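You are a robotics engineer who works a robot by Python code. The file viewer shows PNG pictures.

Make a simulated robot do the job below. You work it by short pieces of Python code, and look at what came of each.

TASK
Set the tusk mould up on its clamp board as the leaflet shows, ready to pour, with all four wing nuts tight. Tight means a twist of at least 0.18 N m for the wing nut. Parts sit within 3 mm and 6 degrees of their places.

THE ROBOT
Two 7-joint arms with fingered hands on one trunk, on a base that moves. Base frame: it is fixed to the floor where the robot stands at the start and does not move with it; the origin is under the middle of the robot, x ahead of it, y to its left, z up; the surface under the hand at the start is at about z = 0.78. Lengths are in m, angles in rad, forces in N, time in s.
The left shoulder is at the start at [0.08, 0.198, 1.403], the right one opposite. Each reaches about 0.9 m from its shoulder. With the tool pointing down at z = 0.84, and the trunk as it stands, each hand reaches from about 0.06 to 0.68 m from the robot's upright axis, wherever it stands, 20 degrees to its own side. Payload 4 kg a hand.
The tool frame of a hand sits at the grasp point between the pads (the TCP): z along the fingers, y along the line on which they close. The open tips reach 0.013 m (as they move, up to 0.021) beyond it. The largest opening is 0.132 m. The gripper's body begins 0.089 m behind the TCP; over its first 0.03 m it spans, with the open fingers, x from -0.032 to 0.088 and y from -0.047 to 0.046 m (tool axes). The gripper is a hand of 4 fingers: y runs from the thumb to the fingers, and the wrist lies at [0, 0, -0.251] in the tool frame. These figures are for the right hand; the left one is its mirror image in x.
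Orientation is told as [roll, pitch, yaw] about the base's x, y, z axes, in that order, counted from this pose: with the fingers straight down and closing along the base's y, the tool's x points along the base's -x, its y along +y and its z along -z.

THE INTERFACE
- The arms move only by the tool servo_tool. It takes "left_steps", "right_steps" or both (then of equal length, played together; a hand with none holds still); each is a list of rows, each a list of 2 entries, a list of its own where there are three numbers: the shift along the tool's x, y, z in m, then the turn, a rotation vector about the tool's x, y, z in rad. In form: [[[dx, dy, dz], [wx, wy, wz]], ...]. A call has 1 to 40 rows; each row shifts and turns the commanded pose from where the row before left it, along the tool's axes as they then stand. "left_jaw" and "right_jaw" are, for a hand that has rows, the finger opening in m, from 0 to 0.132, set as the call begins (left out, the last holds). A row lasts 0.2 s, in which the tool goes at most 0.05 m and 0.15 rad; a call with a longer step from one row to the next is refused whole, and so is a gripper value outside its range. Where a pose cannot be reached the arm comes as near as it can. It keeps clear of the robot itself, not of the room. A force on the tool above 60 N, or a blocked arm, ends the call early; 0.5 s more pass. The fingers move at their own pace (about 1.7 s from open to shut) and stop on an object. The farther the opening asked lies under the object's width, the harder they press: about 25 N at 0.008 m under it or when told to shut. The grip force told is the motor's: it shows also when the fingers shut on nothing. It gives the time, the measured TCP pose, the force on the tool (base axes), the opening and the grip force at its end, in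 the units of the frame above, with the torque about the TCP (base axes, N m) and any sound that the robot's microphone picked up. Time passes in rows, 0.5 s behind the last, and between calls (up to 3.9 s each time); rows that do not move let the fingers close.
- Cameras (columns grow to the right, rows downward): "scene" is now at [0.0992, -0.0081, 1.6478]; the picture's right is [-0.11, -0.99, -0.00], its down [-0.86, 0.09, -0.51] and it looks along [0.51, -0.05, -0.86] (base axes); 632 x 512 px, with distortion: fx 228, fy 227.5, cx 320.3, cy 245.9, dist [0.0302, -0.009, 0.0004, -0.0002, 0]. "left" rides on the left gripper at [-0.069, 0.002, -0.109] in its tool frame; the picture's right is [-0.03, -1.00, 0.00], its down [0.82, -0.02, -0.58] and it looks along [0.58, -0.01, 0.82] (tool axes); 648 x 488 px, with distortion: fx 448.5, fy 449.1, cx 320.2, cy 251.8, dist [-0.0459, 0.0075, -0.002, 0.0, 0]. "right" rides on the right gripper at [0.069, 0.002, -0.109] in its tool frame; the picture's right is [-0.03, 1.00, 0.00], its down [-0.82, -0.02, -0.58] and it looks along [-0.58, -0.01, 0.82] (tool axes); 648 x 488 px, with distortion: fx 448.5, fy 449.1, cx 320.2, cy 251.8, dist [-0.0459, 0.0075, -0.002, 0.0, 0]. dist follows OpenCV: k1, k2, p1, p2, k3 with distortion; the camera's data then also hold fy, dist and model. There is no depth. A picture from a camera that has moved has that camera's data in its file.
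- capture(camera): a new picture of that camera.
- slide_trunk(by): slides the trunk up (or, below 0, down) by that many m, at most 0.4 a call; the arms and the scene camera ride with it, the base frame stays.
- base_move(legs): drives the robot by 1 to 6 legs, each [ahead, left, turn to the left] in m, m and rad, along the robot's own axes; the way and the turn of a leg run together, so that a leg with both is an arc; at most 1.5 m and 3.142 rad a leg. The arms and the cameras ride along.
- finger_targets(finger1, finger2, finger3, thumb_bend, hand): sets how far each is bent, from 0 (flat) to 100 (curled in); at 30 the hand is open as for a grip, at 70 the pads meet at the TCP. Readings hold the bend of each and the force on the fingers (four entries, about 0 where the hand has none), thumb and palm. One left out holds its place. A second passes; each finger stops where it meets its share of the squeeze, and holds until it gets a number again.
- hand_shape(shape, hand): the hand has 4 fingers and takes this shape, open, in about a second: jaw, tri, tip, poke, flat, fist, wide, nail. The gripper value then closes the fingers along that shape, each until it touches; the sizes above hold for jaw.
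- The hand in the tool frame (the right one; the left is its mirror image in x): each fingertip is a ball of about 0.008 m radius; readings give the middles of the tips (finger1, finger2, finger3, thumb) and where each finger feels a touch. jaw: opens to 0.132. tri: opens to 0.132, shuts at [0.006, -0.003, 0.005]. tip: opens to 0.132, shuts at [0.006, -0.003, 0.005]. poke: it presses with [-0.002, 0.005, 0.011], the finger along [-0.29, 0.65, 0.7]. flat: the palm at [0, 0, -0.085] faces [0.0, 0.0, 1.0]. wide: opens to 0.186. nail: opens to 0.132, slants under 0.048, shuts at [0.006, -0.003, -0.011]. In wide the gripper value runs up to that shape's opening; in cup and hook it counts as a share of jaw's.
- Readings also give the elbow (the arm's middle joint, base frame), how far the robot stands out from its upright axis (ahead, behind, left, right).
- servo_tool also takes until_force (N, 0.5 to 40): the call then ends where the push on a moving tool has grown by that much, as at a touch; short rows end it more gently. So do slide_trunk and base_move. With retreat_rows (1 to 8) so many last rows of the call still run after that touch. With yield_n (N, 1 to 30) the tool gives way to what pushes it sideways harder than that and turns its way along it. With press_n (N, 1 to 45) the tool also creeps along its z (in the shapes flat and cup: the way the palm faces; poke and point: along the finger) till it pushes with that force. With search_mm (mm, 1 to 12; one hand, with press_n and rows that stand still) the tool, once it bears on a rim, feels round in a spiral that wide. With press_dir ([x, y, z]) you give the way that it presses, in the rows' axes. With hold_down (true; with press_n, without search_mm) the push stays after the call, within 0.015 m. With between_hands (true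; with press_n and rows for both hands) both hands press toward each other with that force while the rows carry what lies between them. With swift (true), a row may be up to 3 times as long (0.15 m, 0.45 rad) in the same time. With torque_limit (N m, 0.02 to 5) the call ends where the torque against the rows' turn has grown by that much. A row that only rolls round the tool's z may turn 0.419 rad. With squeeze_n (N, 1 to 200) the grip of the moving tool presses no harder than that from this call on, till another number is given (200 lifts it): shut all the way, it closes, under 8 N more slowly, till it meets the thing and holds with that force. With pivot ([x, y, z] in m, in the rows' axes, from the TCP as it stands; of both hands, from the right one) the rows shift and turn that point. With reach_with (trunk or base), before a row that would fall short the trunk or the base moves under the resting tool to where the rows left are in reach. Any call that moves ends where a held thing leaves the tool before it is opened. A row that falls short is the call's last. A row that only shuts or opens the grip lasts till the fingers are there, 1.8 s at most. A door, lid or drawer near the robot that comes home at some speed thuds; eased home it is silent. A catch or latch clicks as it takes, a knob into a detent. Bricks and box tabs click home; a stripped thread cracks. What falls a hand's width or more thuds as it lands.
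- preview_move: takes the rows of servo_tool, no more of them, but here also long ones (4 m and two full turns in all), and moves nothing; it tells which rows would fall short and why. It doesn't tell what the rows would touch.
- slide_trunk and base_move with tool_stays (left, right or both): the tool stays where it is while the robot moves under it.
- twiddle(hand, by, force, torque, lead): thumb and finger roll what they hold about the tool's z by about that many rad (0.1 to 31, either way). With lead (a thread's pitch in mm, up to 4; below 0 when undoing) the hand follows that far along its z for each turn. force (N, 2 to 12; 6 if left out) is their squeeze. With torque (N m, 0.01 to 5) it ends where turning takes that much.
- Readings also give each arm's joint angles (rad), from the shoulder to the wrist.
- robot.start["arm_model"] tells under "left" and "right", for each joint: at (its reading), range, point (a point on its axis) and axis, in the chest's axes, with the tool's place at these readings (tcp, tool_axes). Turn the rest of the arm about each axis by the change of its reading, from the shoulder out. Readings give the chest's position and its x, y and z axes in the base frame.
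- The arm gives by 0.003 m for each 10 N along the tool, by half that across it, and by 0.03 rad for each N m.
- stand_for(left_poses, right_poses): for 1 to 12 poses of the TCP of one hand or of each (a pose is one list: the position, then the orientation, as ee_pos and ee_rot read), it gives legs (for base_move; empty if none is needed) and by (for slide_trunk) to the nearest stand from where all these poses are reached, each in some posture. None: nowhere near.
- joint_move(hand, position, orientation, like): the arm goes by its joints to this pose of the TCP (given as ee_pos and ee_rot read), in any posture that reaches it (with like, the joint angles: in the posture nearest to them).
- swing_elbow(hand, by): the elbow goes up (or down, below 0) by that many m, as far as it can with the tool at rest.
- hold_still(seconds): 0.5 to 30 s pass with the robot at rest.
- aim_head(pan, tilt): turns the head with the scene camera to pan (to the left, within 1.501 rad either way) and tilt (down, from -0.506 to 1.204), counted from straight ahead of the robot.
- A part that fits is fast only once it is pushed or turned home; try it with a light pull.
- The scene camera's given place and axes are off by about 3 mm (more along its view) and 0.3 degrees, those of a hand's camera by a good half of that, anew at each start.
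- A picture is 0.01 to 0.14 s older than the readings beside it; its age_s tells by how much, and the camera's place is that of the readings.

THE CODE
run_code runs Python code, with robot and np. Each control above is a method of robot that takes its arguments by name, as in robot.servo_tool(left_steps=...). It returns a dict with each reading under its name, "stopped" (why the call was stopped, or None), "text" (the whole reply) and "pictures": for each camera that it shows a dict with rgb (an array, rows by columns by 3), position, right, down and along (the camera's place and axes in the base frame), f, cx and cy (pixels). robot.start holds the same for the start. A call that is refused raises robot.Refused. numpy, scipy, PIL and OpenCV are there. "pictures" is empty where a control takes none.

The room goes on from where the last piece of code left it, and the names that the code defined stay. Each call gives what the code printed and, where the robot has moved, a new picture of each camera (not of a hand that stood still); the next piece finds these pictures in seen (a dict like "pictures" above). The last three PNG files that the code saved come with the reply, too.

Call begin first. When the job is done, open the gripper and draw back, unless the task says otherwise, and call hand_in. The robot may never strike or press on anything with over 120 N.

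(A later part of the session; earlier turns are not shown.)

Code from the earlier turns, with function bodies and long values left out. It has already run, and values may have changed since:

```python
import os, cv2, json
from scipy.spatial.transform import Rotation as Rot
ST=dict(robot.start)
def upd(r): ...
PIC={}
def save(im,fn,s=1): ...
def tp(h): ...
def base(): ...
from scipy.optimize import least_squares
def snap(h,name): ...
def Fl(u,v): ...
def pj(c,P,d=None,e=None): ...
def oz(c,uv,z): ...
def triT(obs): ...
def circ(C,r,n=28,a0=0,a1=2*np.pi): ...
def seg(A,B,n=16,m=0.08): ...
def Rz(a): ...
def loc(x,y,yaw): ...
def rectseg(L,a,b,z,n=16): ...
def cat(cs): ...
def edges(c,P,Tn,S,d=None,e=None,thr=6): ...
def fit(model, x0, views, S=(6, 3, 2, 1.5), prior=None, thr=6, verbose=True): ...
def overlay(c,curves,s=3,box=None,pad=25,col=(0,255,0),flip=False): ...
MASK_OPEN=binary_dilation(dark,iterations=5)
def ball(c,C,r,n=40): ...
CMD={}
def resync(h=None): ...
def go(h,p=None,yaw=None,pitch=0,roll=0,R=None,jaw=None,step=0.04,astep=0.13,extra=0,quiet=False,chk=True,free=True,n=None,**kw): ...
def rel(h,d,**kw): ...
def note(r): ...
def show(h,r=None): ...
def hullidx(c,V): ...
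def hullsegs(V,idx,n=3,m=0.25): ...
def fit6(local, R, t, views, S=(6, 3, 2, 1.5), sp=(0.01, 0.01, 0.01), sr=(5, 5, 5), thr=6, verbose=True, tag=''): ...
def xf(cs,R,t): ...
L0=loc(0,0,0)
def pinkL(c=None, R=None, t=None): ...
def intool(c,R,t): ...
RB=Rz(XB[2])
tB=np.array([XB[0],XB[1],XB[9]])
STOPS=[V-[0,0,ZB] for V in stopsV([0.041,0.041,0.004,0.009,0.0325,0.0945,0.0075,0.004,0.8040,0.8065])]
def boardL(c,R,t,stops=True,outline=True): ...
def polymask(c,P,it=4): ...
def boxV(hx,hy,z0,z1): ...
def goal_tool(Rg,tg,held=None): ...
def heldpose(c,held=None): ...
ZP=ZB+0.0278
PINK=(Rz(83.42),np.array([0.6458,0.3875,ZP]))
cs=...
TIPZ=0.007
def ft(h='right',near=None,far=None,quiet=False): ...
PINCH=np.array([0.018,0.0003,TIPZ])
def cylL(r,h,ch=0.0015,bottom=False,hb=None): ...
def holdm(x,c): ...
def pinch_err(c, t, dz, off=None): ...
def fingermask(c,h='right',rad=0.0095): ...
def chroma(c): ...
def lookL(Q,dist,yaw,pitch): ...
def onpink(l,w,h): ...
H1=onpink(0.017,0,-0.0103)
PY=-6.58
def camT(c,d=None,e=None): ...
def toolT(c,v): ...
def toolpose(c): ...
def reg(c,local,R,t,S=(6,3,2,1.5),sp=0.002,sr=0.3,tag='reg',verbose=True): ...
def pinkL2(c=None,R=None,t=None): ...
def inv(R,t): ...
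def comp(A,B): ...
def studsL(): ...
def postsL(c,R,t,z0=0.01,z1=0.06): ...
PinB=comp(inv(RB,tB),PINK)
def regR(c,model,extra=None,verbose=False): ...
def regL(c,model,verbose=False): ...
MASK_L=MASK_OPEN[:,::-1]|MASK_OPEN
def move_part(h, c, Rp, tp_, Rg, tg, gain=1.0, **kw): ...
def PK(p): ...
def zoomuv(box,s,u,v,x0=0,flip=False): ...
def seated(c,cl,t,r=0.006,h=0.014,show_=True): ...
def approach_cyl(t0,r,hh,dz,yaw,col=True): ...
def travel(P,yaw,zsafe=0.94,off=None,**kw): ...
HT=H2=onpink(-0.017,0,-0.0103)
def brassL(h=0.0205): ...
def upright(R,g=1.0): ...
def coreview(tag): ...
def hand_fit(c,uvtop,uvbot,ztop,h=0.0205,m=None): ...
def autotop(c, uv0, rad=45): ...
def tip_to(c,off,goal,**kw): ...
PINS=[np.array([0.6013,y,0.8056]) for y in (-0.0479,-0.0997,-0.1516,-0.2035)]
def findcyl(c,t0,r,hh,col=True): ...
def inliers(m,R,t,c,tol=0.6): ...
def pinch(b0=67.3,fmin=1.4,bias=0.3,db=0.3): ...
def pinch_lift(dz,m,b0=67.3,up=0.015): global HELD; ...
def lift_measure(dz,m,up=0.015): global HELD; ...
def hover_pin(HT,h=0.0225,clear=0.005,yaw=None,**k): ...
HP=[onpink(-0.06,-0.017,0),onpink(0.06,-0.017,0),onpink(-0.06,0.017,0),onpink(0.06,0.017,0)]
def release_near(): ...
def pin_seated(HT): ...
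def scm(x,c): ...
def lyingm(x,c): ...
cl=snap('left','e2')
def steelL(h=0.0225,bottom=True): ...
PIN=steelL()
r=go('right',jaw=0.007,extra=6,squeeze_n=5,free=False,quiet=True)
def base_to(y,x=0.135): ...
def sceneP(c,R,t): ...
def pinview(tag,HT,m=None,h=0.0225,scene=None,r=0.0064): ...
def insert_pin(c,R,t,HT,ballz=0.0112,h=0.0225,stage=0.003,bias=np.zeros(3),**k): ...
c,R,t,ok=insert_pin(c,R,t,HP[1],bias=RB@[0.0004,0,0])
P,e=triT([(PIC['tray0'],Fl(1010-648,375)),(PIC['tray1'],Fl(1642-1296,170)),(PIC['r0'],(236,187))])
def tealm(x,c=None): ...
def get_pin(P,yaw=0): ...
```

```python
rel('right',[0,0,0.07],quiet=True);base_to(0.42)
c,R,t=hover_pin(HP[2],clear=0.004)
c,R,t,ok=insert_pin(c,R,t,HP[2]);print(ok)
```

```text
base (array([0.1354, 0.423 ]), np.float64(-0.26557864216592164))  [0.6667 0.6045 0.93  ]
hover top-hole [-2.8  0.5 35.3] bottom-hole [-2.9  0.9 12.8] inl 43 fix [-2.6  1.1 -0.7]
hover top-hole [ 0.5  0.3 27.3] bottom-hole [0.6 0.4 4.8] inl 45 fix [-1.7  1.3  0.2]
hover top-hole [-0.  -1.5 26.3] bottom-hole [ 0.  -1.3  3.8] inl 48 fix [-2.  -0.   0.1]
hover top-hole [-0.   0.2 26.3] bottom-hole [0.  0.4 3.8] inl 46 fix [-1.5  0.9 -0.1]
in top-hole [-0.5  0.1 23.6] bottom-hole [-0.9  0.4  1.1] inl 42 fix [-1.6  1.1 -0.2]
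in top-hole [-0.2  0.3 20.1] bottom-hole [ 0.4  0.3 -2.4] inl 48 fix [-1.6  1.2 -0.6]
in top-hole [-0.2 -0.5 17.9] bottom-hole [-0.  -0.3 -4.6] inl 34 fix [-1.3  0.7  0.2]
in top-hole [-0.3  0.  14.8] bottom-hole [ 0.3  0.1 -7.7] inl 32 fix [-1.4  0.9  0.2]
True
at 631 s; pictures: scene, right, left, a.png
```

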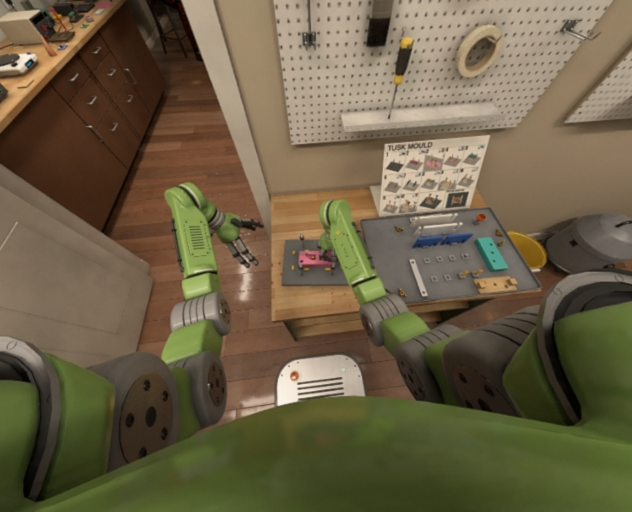

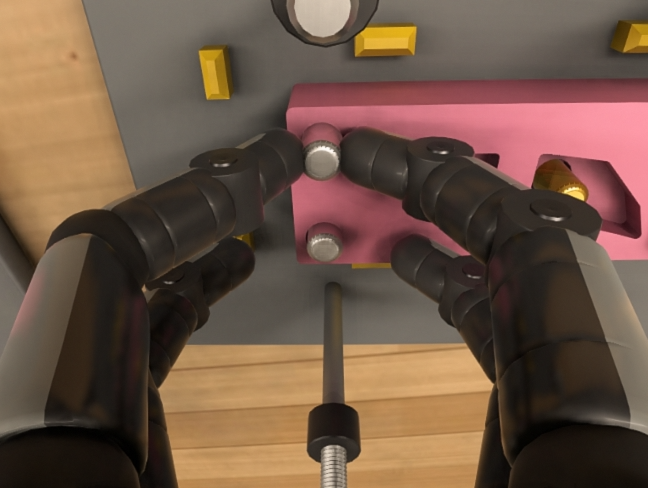

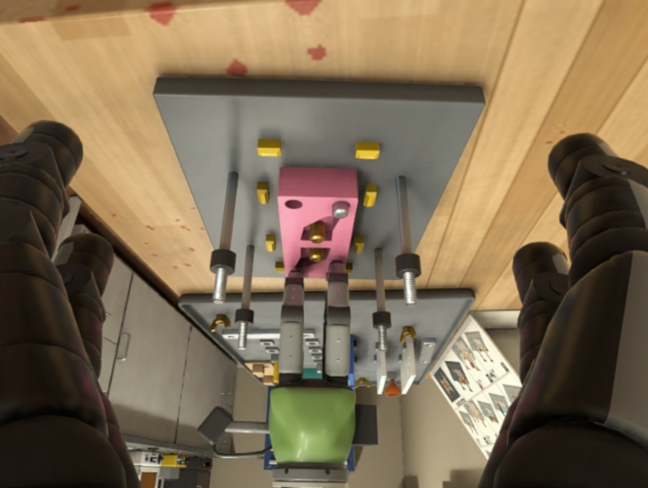

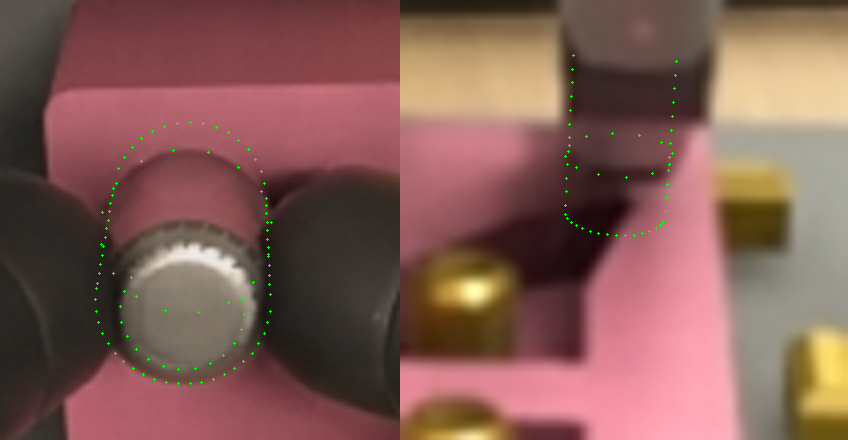

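```python
release_near();save(pin_seated(HP[2]),'b.png',0.7)
rel('right',[0,0,0.07],quiet=True);base_to(0.23)
save(get_pin(PINS[3]),'c.png',0.6)
rel('right',[0,0,0.07],quiet=True);base_to(0.45)
c,R,t=hover_pin(HP[3],clear=0.004)
```

```text
released [63.0, 48.0, 45.0, 63.0] [0.1, 0.0, 0.0, 0.0, 0.1, 0.0]
pin top if 10 mm proud [-59.6  17.3  10. ]
base (array([0.1365, 0.2341]), np.float64(-0.03639552411359215))  [0.6672 0.6085 0.9305]
top [ 0.6025 -0.2032  0.8056] err [ -1.6072   0.748  -14.1809]
top [ 0.6008 -0.2033  0.8056] err [0.1579 0.6251 2.3959]
top [ 0.6009 -0.2038  0.8056] err [0.5392 0.1931 0.1885]
[3.5, 0.0, 0.0, 0.0, 3.5, 0.0] [[0.0175, 0.0063, 0.0055], None, None, [0.0179, -0.0059, 0.004]]
r t=656 [ 0.6213 -0.2061  0.8647] [-0.2 -0.2 -0.3] F [ 0.4  0.2 -0.9] M [-0.01  0.02  0.02] w 0.0091 g 3.7 [3.3, 0.1, 0.0, 3.4] 
held [17.4446  0.3898  3.4962] tilt [-0.5611  1.2412] inl 38
[67.0, 57.0, 58.0, 67.0]
base (array([0.1299, 0.458 ]), np.float64(-0.1509870831397569))  [0.6665 0.6124 0.931 ]
hover top-hole [-0.8 -0.5 37.9] bottom-hole [-0.9 -1.1 15.4] inl 46 fix [-0.8 -0.3  0.8]
hover top-hole [ 1.2  0.6 26.1] bottom-hole [1.2 0.7 3.6] inl 44 fix [0.2 0.2 0.2]
hover top-hole [-0.5 -0.1 26.6] bottom-hole [-0.5  0.   4.1] inl 45 fix [-0.7  0.2  0.4]
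at 674 s; pictures: scene, right, left, b.png, c.png, a.png
```

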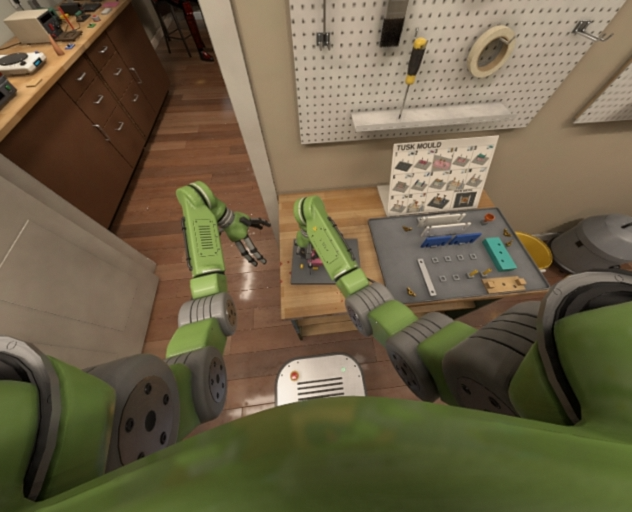

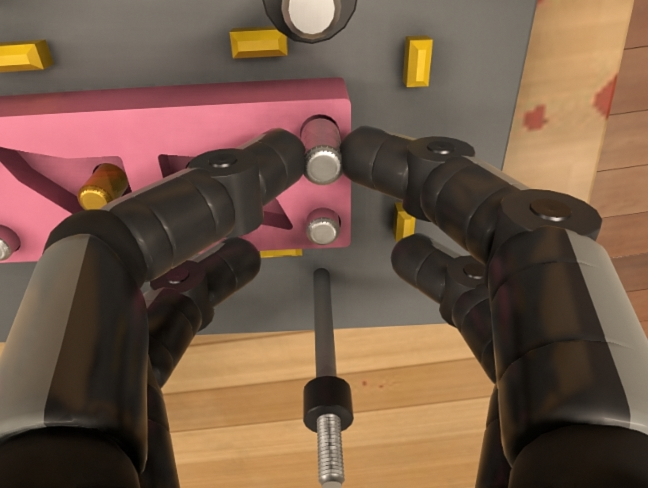

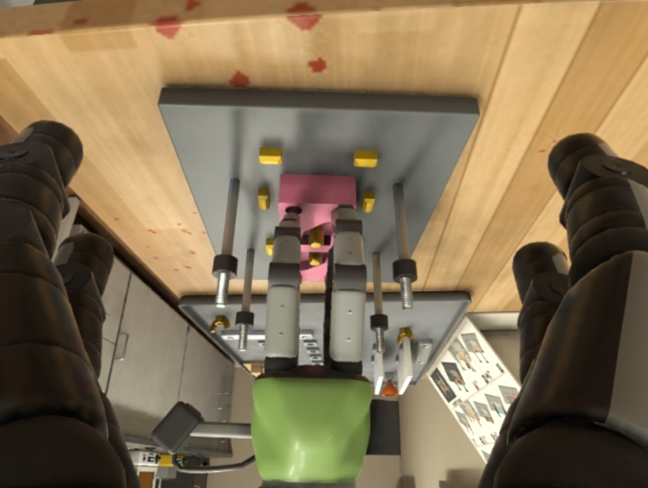

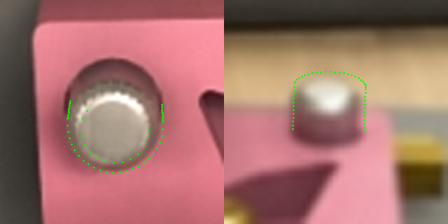

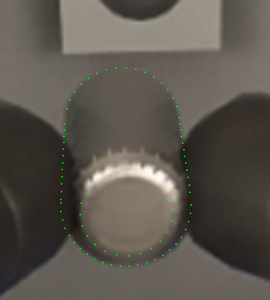

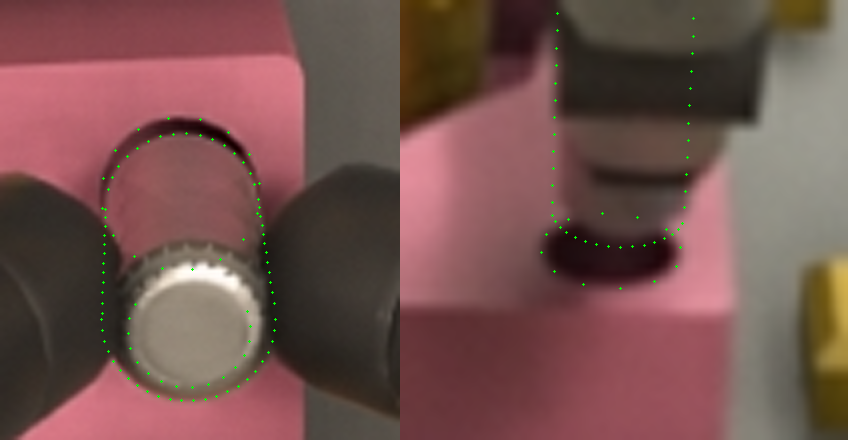

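```python
c,R,t,ok=insert_pin(c,R,t,HP[3],bias=RB@[0.0004,0,0]);print(ok)
assert ok
release_near();rel('right',[0,0,0.05],quiet=True)
go('right',[0.61,0.39,0.93],PY,jaw=0.132,squeeze_n=18,extra=6,quiet=True)
c=regR(snap('right','all1'),sceneP);cl=regL(snap('left','L1'),sceneP)
cs=[circ(h+[0,0,0.008],0.0042,10) for h in HP]+[circ(h+[0,0,0.0163],0.0042,10) for h in (H1,H2)]
save(np.hstack([overlay(c,cs,3,box=[170,100,480,240]),cv2.resize(overlay(cl,cs,4,box=[260,170,375,290],flip=True),(402,420))]),'a.png')
```

```text
in top-hole [-0.5 -0.9 23.7] bottom-hole [-0.6 -0.8  1.2] inl 42 fix [-1.  -0.2  0.3]
in top-hole [-1.7 -0.1 20.9] bottom-hole [-0.2  0.3 -1.6] inl 31 fix [-1.2  0.2  0.3]
in top-hole [ 0.7  0.4 17.4] bottom-hole [ 1.   0.6 -5.1] inl 20 fix [-0.2  0.5  0. ]
pin moved in the pinch 0.16584739314273692
False
Traceback (most recent call last):
  File "code102", line 3, in <module>
    assert ok
           ^^
AssertionError
at 678 s; pictures: scene, right, a.png
```

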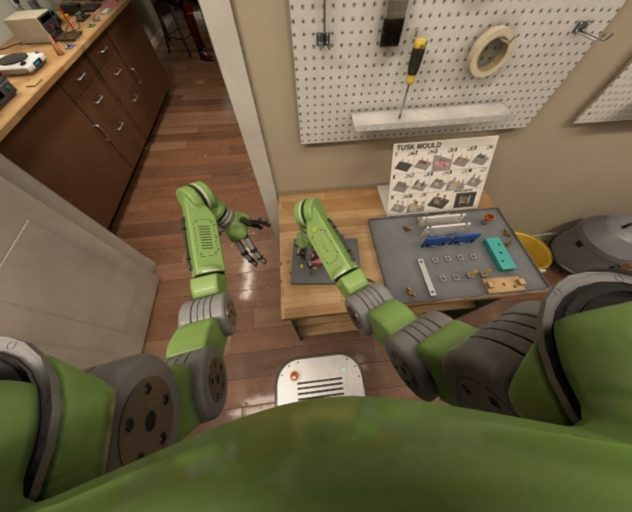

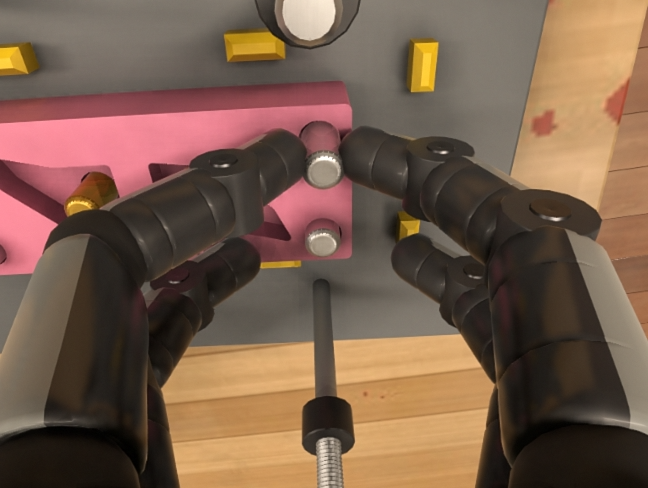

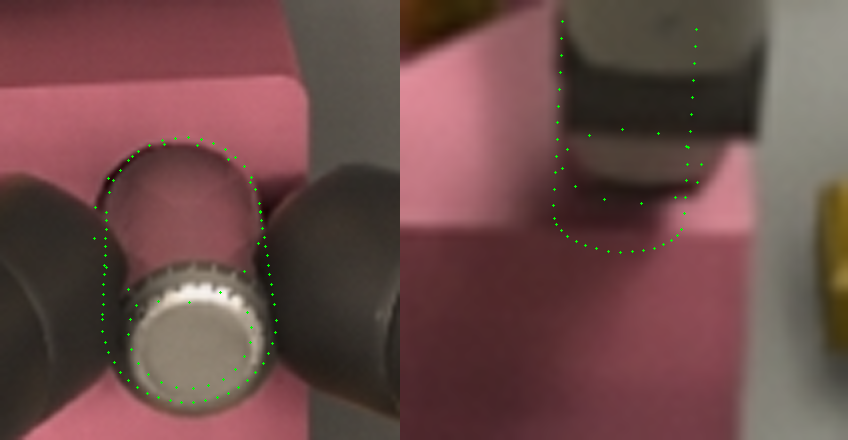

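```python
rel('right',RB@[-0.001,-0.0005,0],quiet=True,extra=1)
r=rel('right',[0,0,-0.0028],step=0.0007,until_force=3,chk=False,extra=1)
c,R,t,im=pinview('in',HP[3]);print(PK(toolT(c,PINCH)),r.get('right_touch'))
```

```text
r t=679 [0.6532 0.4469 0.8425] [ 1.7 -0.5 -7. ] F [-0.4  0.4  0.1] M [-0.01  0.01  0.01] w 0.0087 g 2.9 [2.8, 0.0, 0.0, 2.8] 
in top-hole [-0.8 -0.  15.1] bottom-hole [-0.3  0.1 -7.4] inl 18 fix [-0.8  0.5  0.1]
[59.9553 18.991  11.5586] [[0.0172, 0.0057, 0.0052], None, None, [0.0171, -0.0054, 0.0048]]
at 679 s; pictures: scene, a.png
```

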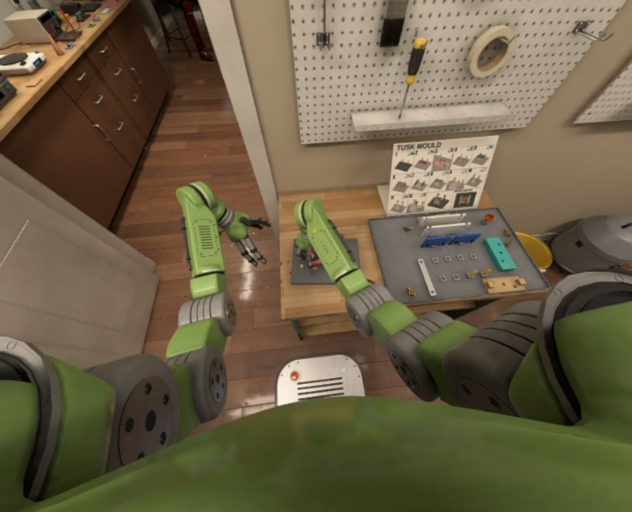

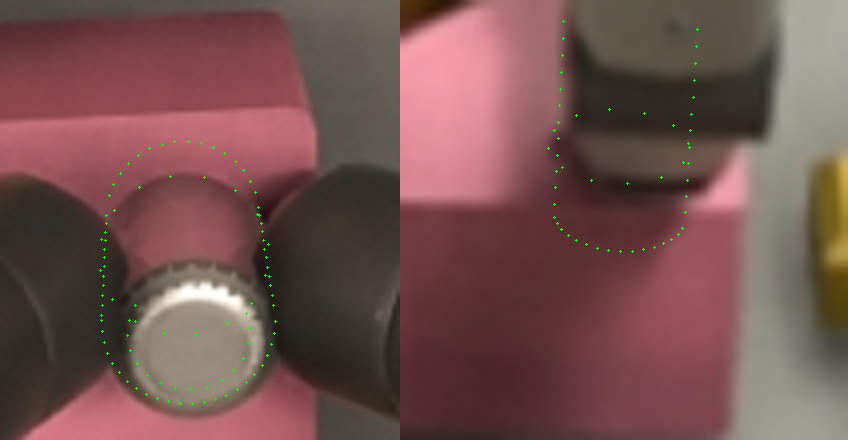

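```python
release_near();rel('right',[0,0,0.05],quiet=True)
go('right',[0.61,0.39,0.93],PY,jaw=0.132,squeeze_n=18,extra=6,quiet=True)
c=regR(snap('right','all1'),sceneP);cl=regL(snap('left','L1'),sceneP)
cs=[circ(h+[0,0,0.008],0.0042,10) for h in HP]+[circ(h+[0,0,0.0163],0.0042,10) for h in (H1,H2)]
a=overlay(c,cs,3,pad=28);b=overlay(cl,cs,5,pad=15,flip=True)
save(np.hstack([a,cv2.resize(b,(int(b.shape[1]*a.shape[0]/b.shape[0]),a.shape[0]))]),'a.png')
```

```text
released [64.0, 51.0, 52.0, 63.0] [0.0, 0.0, 0.0, 0.0, 0.1, 0.0]
at 687 s; pictures: scene, right, a.png
```

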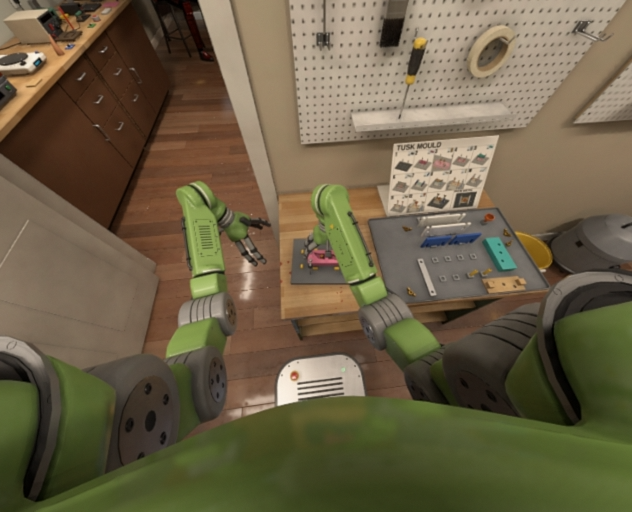

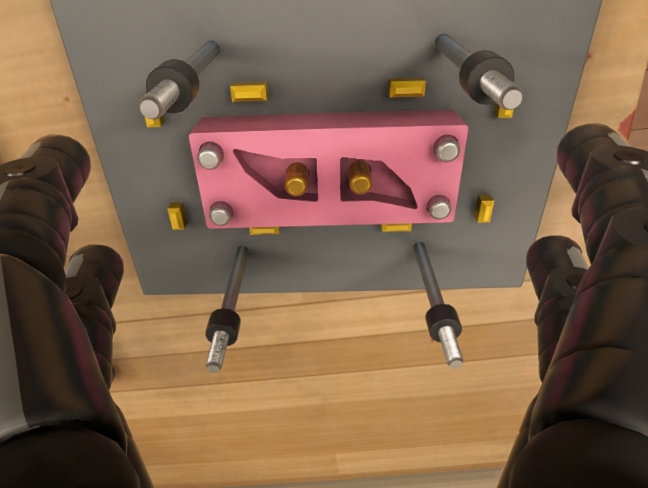

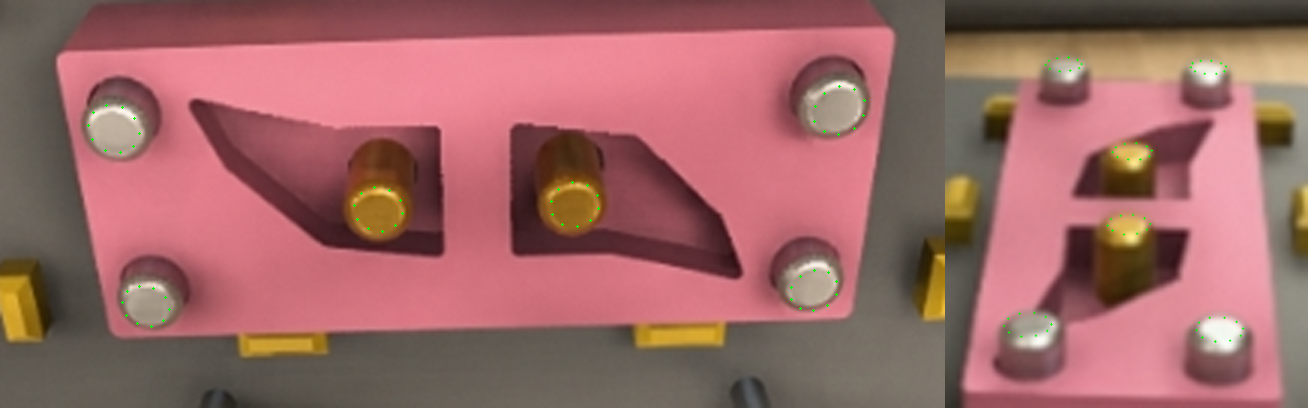

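```python
c=PIC['tray0']
for uv,z in [((1107,306),0.792),((1091,322),0.803),((1131,288),0.803),((1122,237),0.792),((1118,212),0.803),((1133,258),0.803)]: print(oz(c,Fl(uv[0]-648,uv[1]),z))
go('right',[0.60,0.2,0.94],0,quiet=True,jaw=0.07);base_to(0.16)
go('right',[0.565,-0.3013,0.93],-0.7,quiet=True);go('right',[0.565,-0.3013,0.89],-0.7,extra=2)
c=snap('right','te1');c['mask']=fingermask(c)
def tealL(c=None,R=None,t=None): return rectseg(L0,0.07,0.028,0,24)+[circ([s*0.036,-s*0.012,0],0.0052,16) for s in (1,0,-1)]
R,t=fit6(tealL,Rz(-0.7),[0.5963,-0.3013,0.8096],[c],S=(8,4,2,1.5),sr=(0.1,0.1,2))
```

```text
[ 0.64   -0.3707  0.792 ]
[ 0.6278 -0.3557  0.803 ]
[ 0.6495 -0.3849  0.803 ]
[ 0.6894 -0.3878  0.792 ]
[ 0.7043 -0.3836  0.803 ]
[ 0.6702 -0.3893  0.803 ]
base (array([0.1382, 0.1618]), np.float64(0.3073791529649005))  [0.6666 0.6154 0.9318]
r t=697 [ 0.5671 -0.3016  0.8894] [-0.1 -0.2 -0.5] F [ 1.  -0.2 -0.9] M [ 0.   -0.01 -0.04] w 0.0689 g 0.1 [0.0, 0.1, 0.0, 0.0] 
 t [ 0.597  -0.3013  0.8082] rpy [ 0.   -0.   -0.79] n 144 inl 144 med 0.06
at 697 s; pictures: scene, right, left
```

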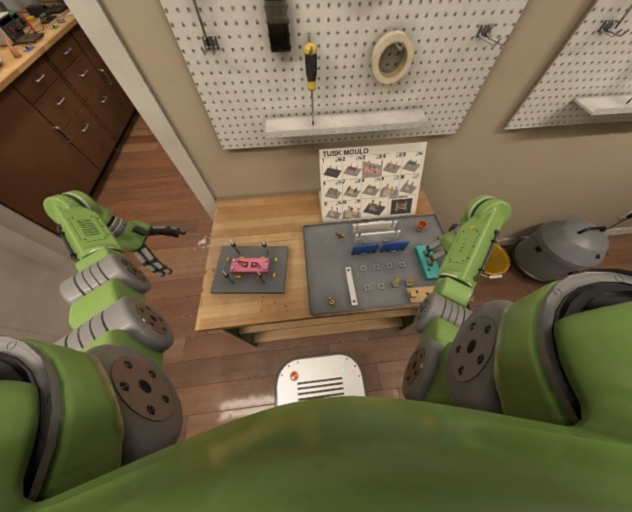

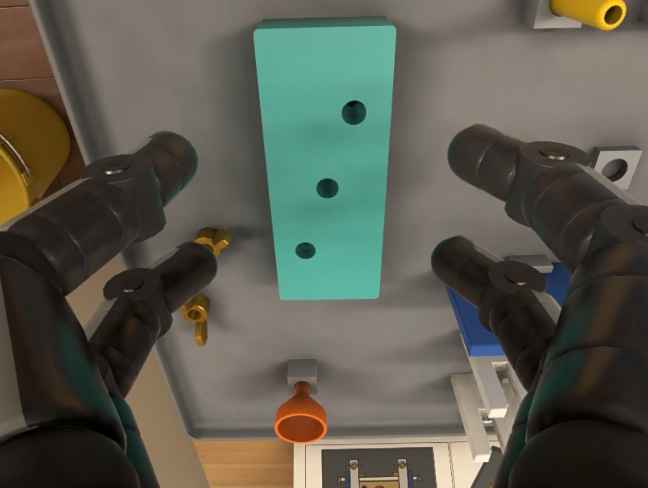

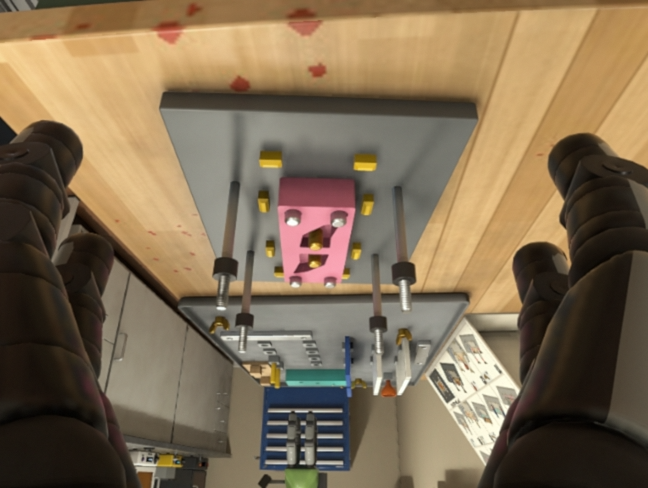

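```python
go('right',[0.5915,-0.3013,0.85],-0.75,quiet=True,step=0.02)
go('right',[0.5915,-0.3013,0.810],-0.75,step=0.008,until_force=4)
r=go('right',jaw=0.0,extra=7,squeeze_n=18,free=False)
rel('right',[0,0,0.02],step=0.005,quiet=True);rel('right',[0,0,0.115],step=0.025,extra=2)
c=snap('right','te2');c['mask']=fingermask(c,rad=0.008)
R,t=fit6(tealL,Rz(-0.75),toolT(c,[-0.005,0,0.001]),[c],S=(10,6,3,2));HELD=intool(c,R,t);print(HELD[1])
save(overlay(c,xf(tealL(),R,t),1.3,box=[150,0,500,430]),'a.png')
```

```text
r t=700 [ 0.5914 -0.3014  0.8101] [-0.1 -0.1 -0.5] F [-0.8 -0.3  0. ] M [0.   0.   0.02] w 0.0693 g 0.1 [0.0, 0.0, 0.0, 0.0] 
r t=703 [ 0.5914 -0.3014  0.8098] [-0.1 -0.1 -0.5] F [-0.5 -0.2  1.1] M [ 0.02  0.   -0.02] w 0.0501 g 17.6 [15.7, 15.7, 15.2, 16.4] 
r t=706 [ 0.5888 -0.3015  0.946 ] [-0.2 -0.1 -0.5] F [-0.6 -0.2 -2.1] M [-0.01  0.05  0.01] w 0.05 g 18.1 [15.8, 15.6, 15.1, 16.2] 
 t [ 0.5965 -0.3005  0.9424] rpy [-0.12  0.02 -0.81] n 108 inl 104 med 0.15
[-0.0068  0.0007  0.0022]
at 706 s; pictures: scene, right, a.png
```

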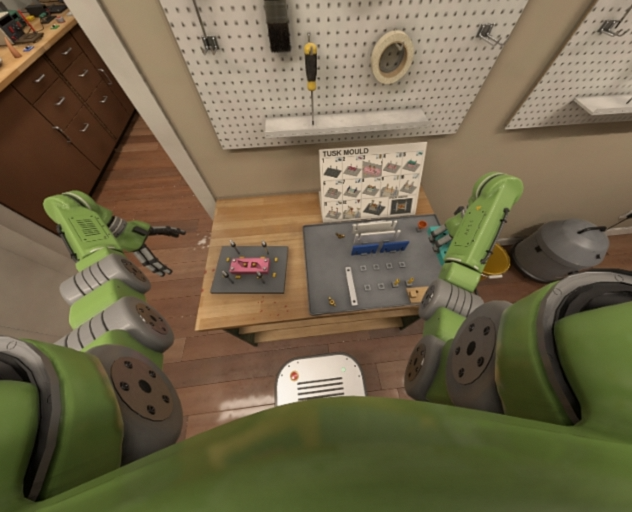

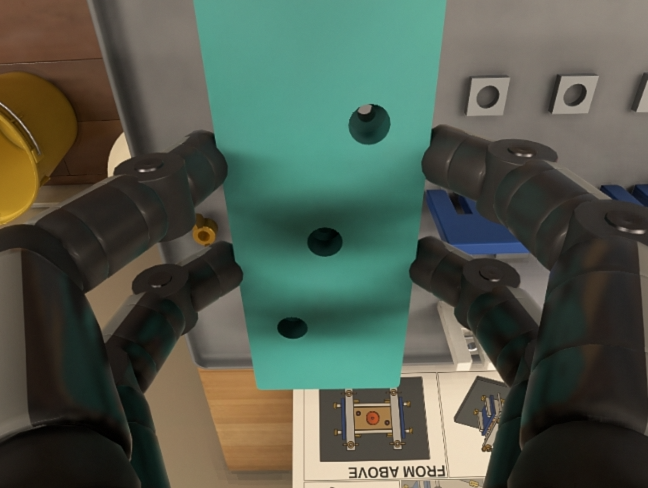

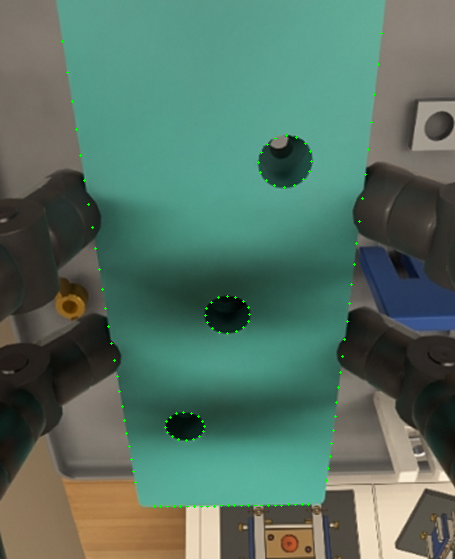

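```python
def visible_box(c,R,t,V,n=14):
    # edges of a box (8 corners as boxV gives them) that the camera can see
    o=R.T@(camT(c)[0]-t);lo=V.min(0);hi=V.max(0);cs=[]
    front=lambda ax,s:(o[ax]>hi[ax]) if s else (o[ax]<lo[ax])
    for ax in range(3):
        a1,a2=[k for k in range(3) if k!=ax]
        for s1 in (0,1):
            for s2 in (0,1):
                if front(a1,s1) or front(a2,s2):
                    A=np.zeros(3);A[a1]=(hi if s1 else lo)[a1];A[a2]=(hi if s2 else lo)[a2];B=A.copy();A[ax]=lo[ax];B[ax]=hi[ax];cs.append(seg(A,B,n,0.12))
    return cs
def handmask_in(cl,c):
    m=np.zeros((488,648),np.uint8)
    for t in ST['right_fingertips']:
        s=np.sign(t[1]) if abs(t[1])>0.003 else 1;x=np.sign(t[0])*0.018;y=abs(t[1]);k=np.clip((y-0.013)/0.06,0,1)
        ch=np.array([[x,s*y,TIPZ],[x,s*(y+0.016-0.012*k),TIPZ-0.012-0.007*k],[x,s*(y+0.031-0.035*k),TIPZ-0.043-0.008*k],[x,s*(y+0.022-0.05*k),-0.09]])
        for i in range(3):
            for u in np.linspace(0,1,8): cv2.fillConvexPoly(m,pj(cl,ball(cl,toolT(c,ch[i]+u*(ch[i+1]-ch[i])),0.011,12)[0]).round().astype(np.int32),1)
    return m>0
def jointfit(c,cl,partR,partLft,sceneR,occl,S=(5,3,2,1.5),sp=0.0012,sr=0.12):
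    # returns the held part's pose in the board's frame of reference and registers picture c
    c.pop('_fix',None);c['mask']=fingermask(c,rad=0.008)
    R0_,t0=fit6(partR,*heldpose(c),[c],S=(3,2,1.5),sp=(0.0005,)*3,sr=(0.3,)*3,verbose=False)
    c['mask']=fingermask(c)|polymask(c,occl@R0_.T+t0,3);cl['mask']=MASK_L|handmask_in(cl,c)
    x=np.zeros(6);sg=np.array([sp]*3+[sr]*3)
    def cur(x): return Rot.from_rotvec(np.radians(x[3:])).as_matrix(),x[:3]
    Pb,Tb=cat(xf(sceneR(c,RB,tB),RB,tB));Pl,Tl=cat(xf(partLft(cl,R0_,t0),R0_,t0))
    fw=lambda P,x:(P-t0)@cur(x)[0].T+t0+x[:3]
    bw=lambda P,x:(P-t0-x[:3])@cur(x)[0]+t0
    for s_ in S:
        q1,n1,o1=edges(c,bw(Pb,x),Tb,s_);q2,n2,o2=edges(cl,fw(Pl,x),Tl,s_)
        f=lambda x:np.r_[((pj(c,bw(Pb,x))-q1)*n1).sum(1)[o1],((pj(cl,fw(Pl,x))-q2)*n2).sum(1)[o2]]
        x=least_squares(lambda x:np.r_[f(x),x/sg],x,loss='cauchy' if s_<3.5 else 'soft_l1',f_scale=0.4,x_scale=sg).x
    Rf=cur(x)[0];c['_fix']=(Rf,t0+x[:3]-Rf@t0);res=abs(f(x))<0.6
    return Rf@R0_,t0+x[:3],(int(res[:o1.sum()].sum()),int(o1.sum()),int(res[o1.sum():].sum()),int(o2.sum()))
def sceneB(c,R,t):
    if c['hand']=='left': return rectseg(L0,0.1,0.135,0,20)+studsL()+postsL(c,R,t,0.012,0.06)+[s for V in STOPS[4::2] for s in hullsegs(V,hullidx(c,V@R.T+t))]
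    return boardL(c,R,t)+postsL(c,R,t,0.012,0.06)
def blockview(tag,goal,partR,V,partLft=None,img=True):
    cl=regL(snap('left','L1'),sceneB);c=snap('right','k4')
    partLft=partLft or (lambda c,R,t:visible_box(c,R,t,V))
    R,t,inl=jointfit(c,cl,partR,partLft,sceneB,V)
    Rg,tg=goal;print(tag,'a,b,z',(RB.T@(t-tg)*1000).round(1),'rot',np.degrees(RB.T@Rot.from_matrix(R@Rg.T).as_rotvec()).round(2),inl,'fix',((toolT(c,[0,0,0])-CMD['right'][0])*1000).round(1))
    if img:
        u,v=pj(cl,t)[0].astype(int)
        save(np.hstack([overlay(c,xf(sceneB(c,RB,tB),RB,tB),1,box=[60,0,588,488]),overlay(cl,xf(partLft(cl,R,t),R,t),4,box=[u-75,v-95,u+75,v+27],flip=True)]),'a.png')
    return c,R,t
def shifted(goal,dz): return goal[0],goal[1]+[0,0,dz]
TEALV=boxV(0.07,0.028,-0.028,0);GT=(PINK[0],PINK[1]+[0,0,0.028])
go('right',[0.60,0.0,0.95],83.4,quiet=True);base_to(0.45)
Rt,tt=goal_tool(*shifted(GT,0.10));go('right',tt,R=Rt,quiet=True)
Rt,tt=goal_tool(*shifted(GT,0.022));go('right',tt,R=Rt,step=0.012,extra=2,until_force=5)
c,R,t=blockview('hover',GT,tealL,TEALV)
```

```text
base (array([0.1302, 0.4418]), np.float64(-0.03639552411359215))  [0.6646 0.6137 0.9323]
r t=720 [0.6457 0.3809 0.8758] [-0.3 -0.2 83.7] F [ 1.1 -0.6 -3.1] M [ 0.02 -0.01 -0.03] w 0.05 g 17.6 [15.6, 15.4, 15.0, 16.0] 
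hover a,b,z [ 0.8  0.3 21.9] rot [-0.12 -0.05  0.06] (5, 42, 50, 61) fix [ 0.7  0.1 -0.3]
at 720 s; pictures: scene, right, left, a.png
```

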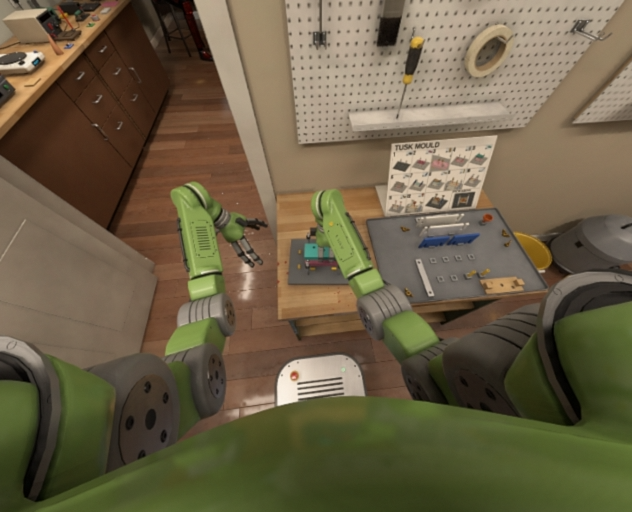

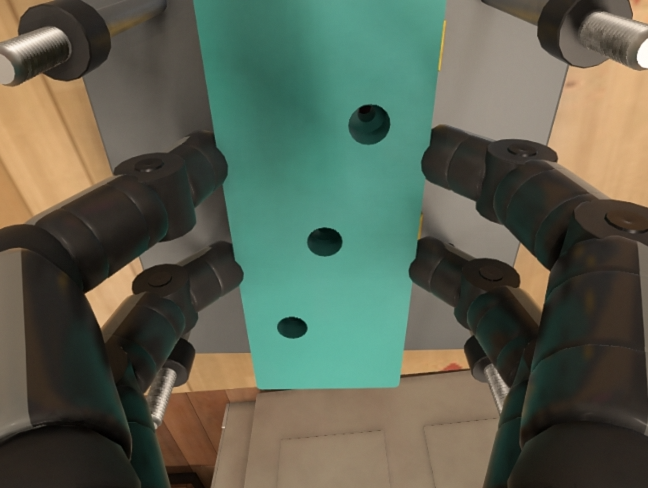

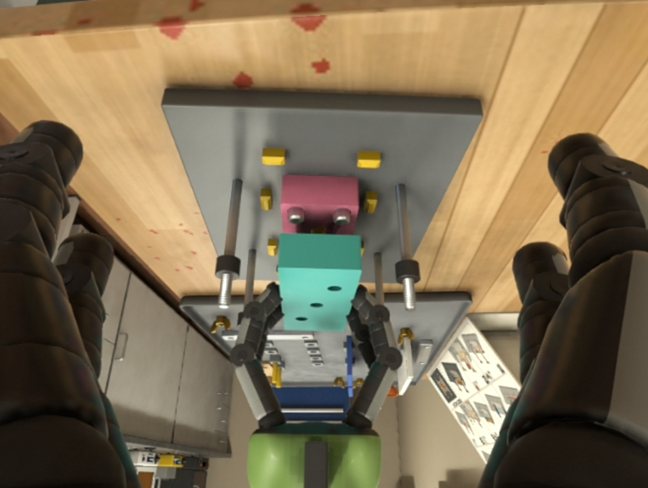

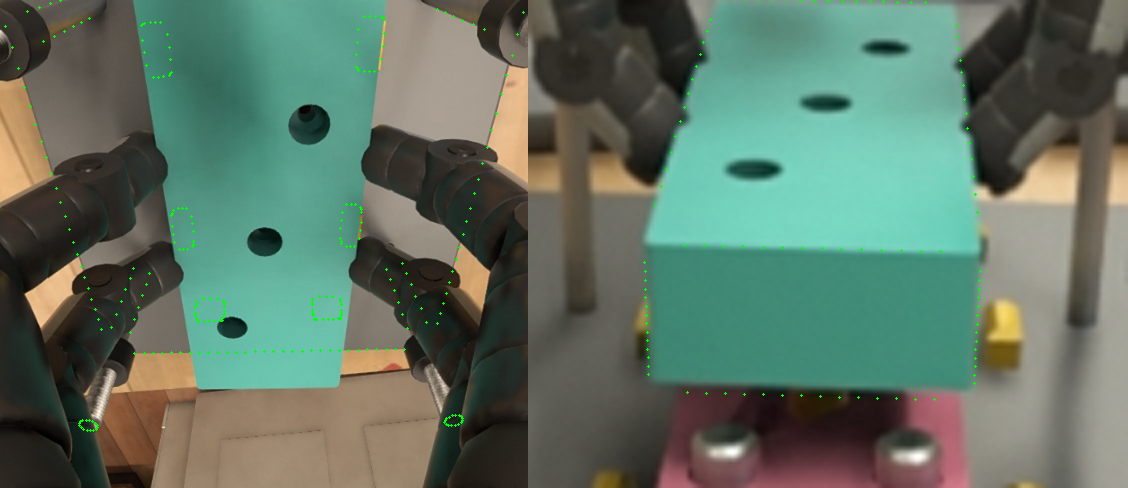

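```python
cl=PIC['L1']
def thm(x,c): return xf(visible_box(c,R,t+x[:3],boxV(0.07,0.028,-x[3],0)),R,t+x[:3])
x=fit(thm,[0,0,0,0.026],[cl],S=(4,2,1.5),prior=[0.001,0.0005,0.001,0.003])
TH_T=round(x[3],3);TEALV=boxV(0.07,0.028,-TH_T,0);GT=(PINK[0],PINK[1]+[0,0,TH_T])
c,R,t=blockview('hover',GT,tealL,TEALV,img=False)
move_part('right',c,R,t,*shifted(GT,0.0115),step=0.004)
c,R,t=blockview('hover',GT,tealL,TEALV)
```

```text
fit [-0.0002 -0.0001 -0.0002  0.0262] n 75 of 98 med 0.19
hover a,b,z [ 0.8  0.4 23.9] rot [-0.13 -0.05  0.05] (1, 42, 68, 75) fix [ 0.7  0.2 -0.4]
hover a,b,z [ 0.5  0.1 11. ] rot [-0.18 -0.11 -0.  ] (5, 52, 75, 75) fix [ 1.1  0.5 -0.4]
at 722 s; pictures: scene, right, a.png
```

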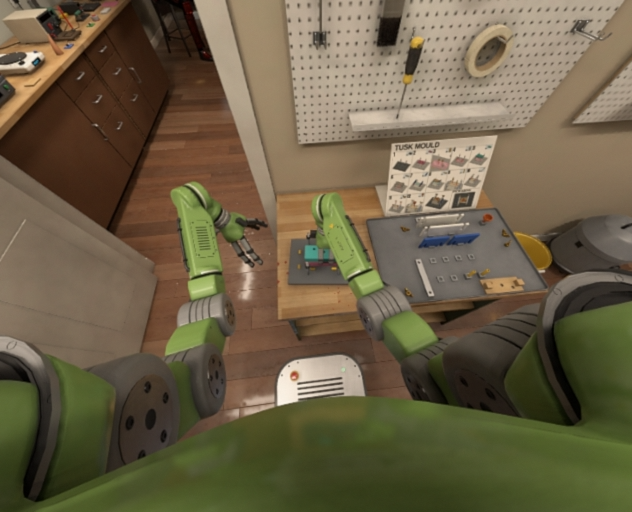

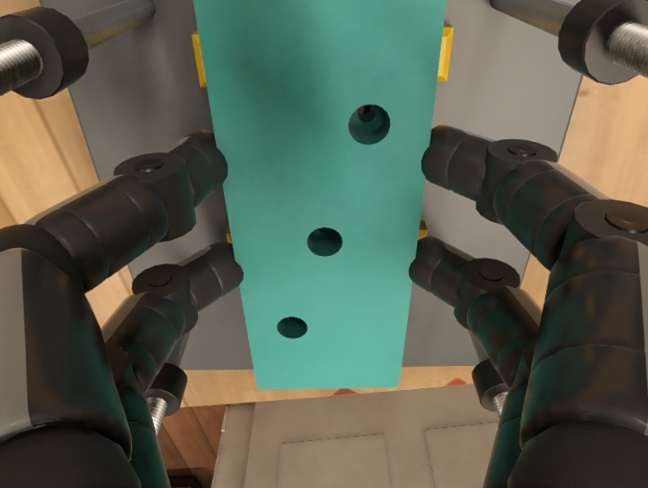

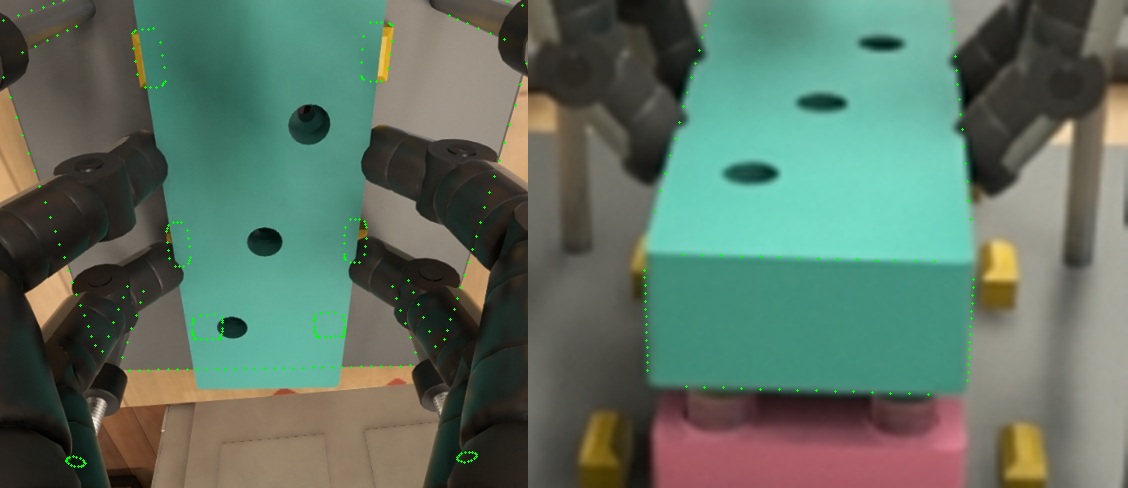

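```python
rel('right',RB@[-0.0006,0,0],quiet=True,extra=1)
r=rel('right',[0,0,-0.014],step=0.001,until_force=5,chk=False,free=False)
c,R,t=blockview('touch',GT,tealL,TEALV,img=False)
r=go('right',extra=10,press_n=6,yield_n=1.5,chk=False)
c,R,t=blockview('pressed',GT,tealL,TEALV)
```

```text
r t=726 [0.645  0.3799 0.8502] [-0.3 -0.2 83.7] F [-0.1  1.3  0.3] M [0.01 0.03 0.01] w 0.0501 g 17.7 [16.8, 15.8, 16.0, 16.7] stopped in row 14 (right hand): the force on the tool changed by as much as was asked; the
touch a,b,z [-0.1 -0.6 -0.3] rot [-0.16 -0.09 -0.04] (8, 55, 69, 76) fix [0.4 0.1 0. ]
r t=728 [0.645  0.3799 0.85  ] [-0.3 -0.2 83.7] F [-0.   0.2  2.8] M [0.01 0.04 0.  ] w 0.0501 g 17.8 [17.1, 16.5, 15.9, 16.4] 
pressed a,b,z [-0.  -0.6 -0.2] rot [-0.17 -0.07 -0.01] (11, 55, 77, 78) fix [0.4 0.1 0. ]
at 728 s; pictures: scene, right, a.png
```

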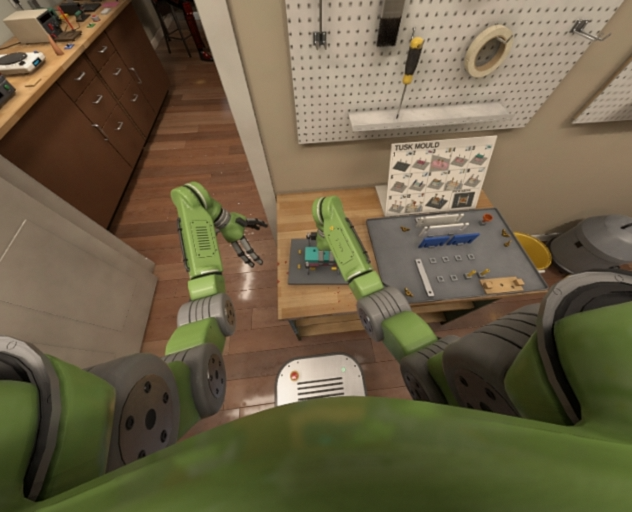

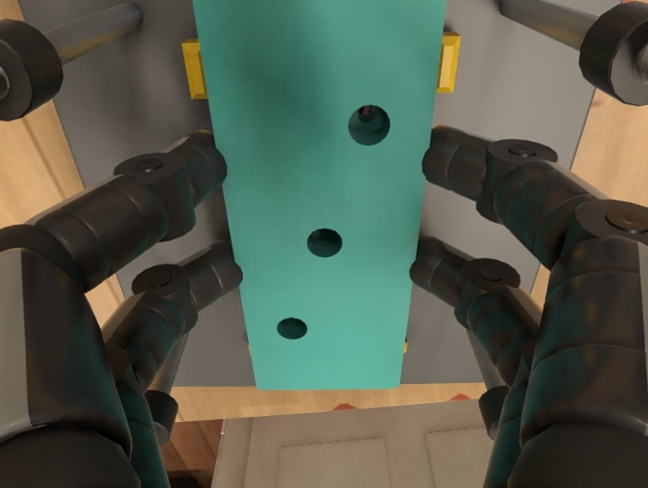

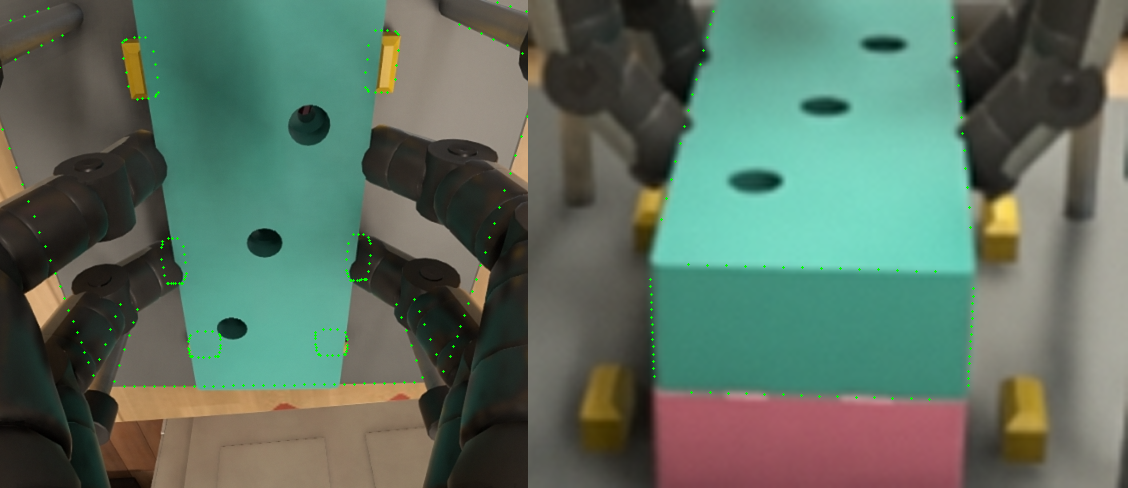

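```python
go('right',jaw=0.068,extra=4,quiet=True,free=False);rel('right',[0,0,0.02],step=0.005,quiet=True);rel('right',[0,0,0.08],quiet=True,jaw=0.132)
ZTE=ZP+0.026
go('right',[0.62,0.2,0.95],0,quiet=True);base_to(0.13)
WV=[]
for x,y,z,yaw in [(0.68,-0.12,0.93,0),(0.72,-0.20,0.94,70),(0.72,-0.04,0.94,-70)]:
    go('right',[x,y,z],yaw,extra=2,quiet=True);c=snap('right','wv%d'%len(WV));c['mask']=MASK_OPEN;WV.append(c)
save(WV[0]['rgb'][:330,60:600],'a.png',2.2);save(np.hstack([c['rgb'][:400,100:560] for c in WV[1:]]),'b.png',1.6)
```

```text
base (array([0.1365, 0.1379]), np.float64(0.25008337345181814))  [0.6656 0.62   0.9314]
at 752 s; pictures: scene, right, left, a.png, b.png
```

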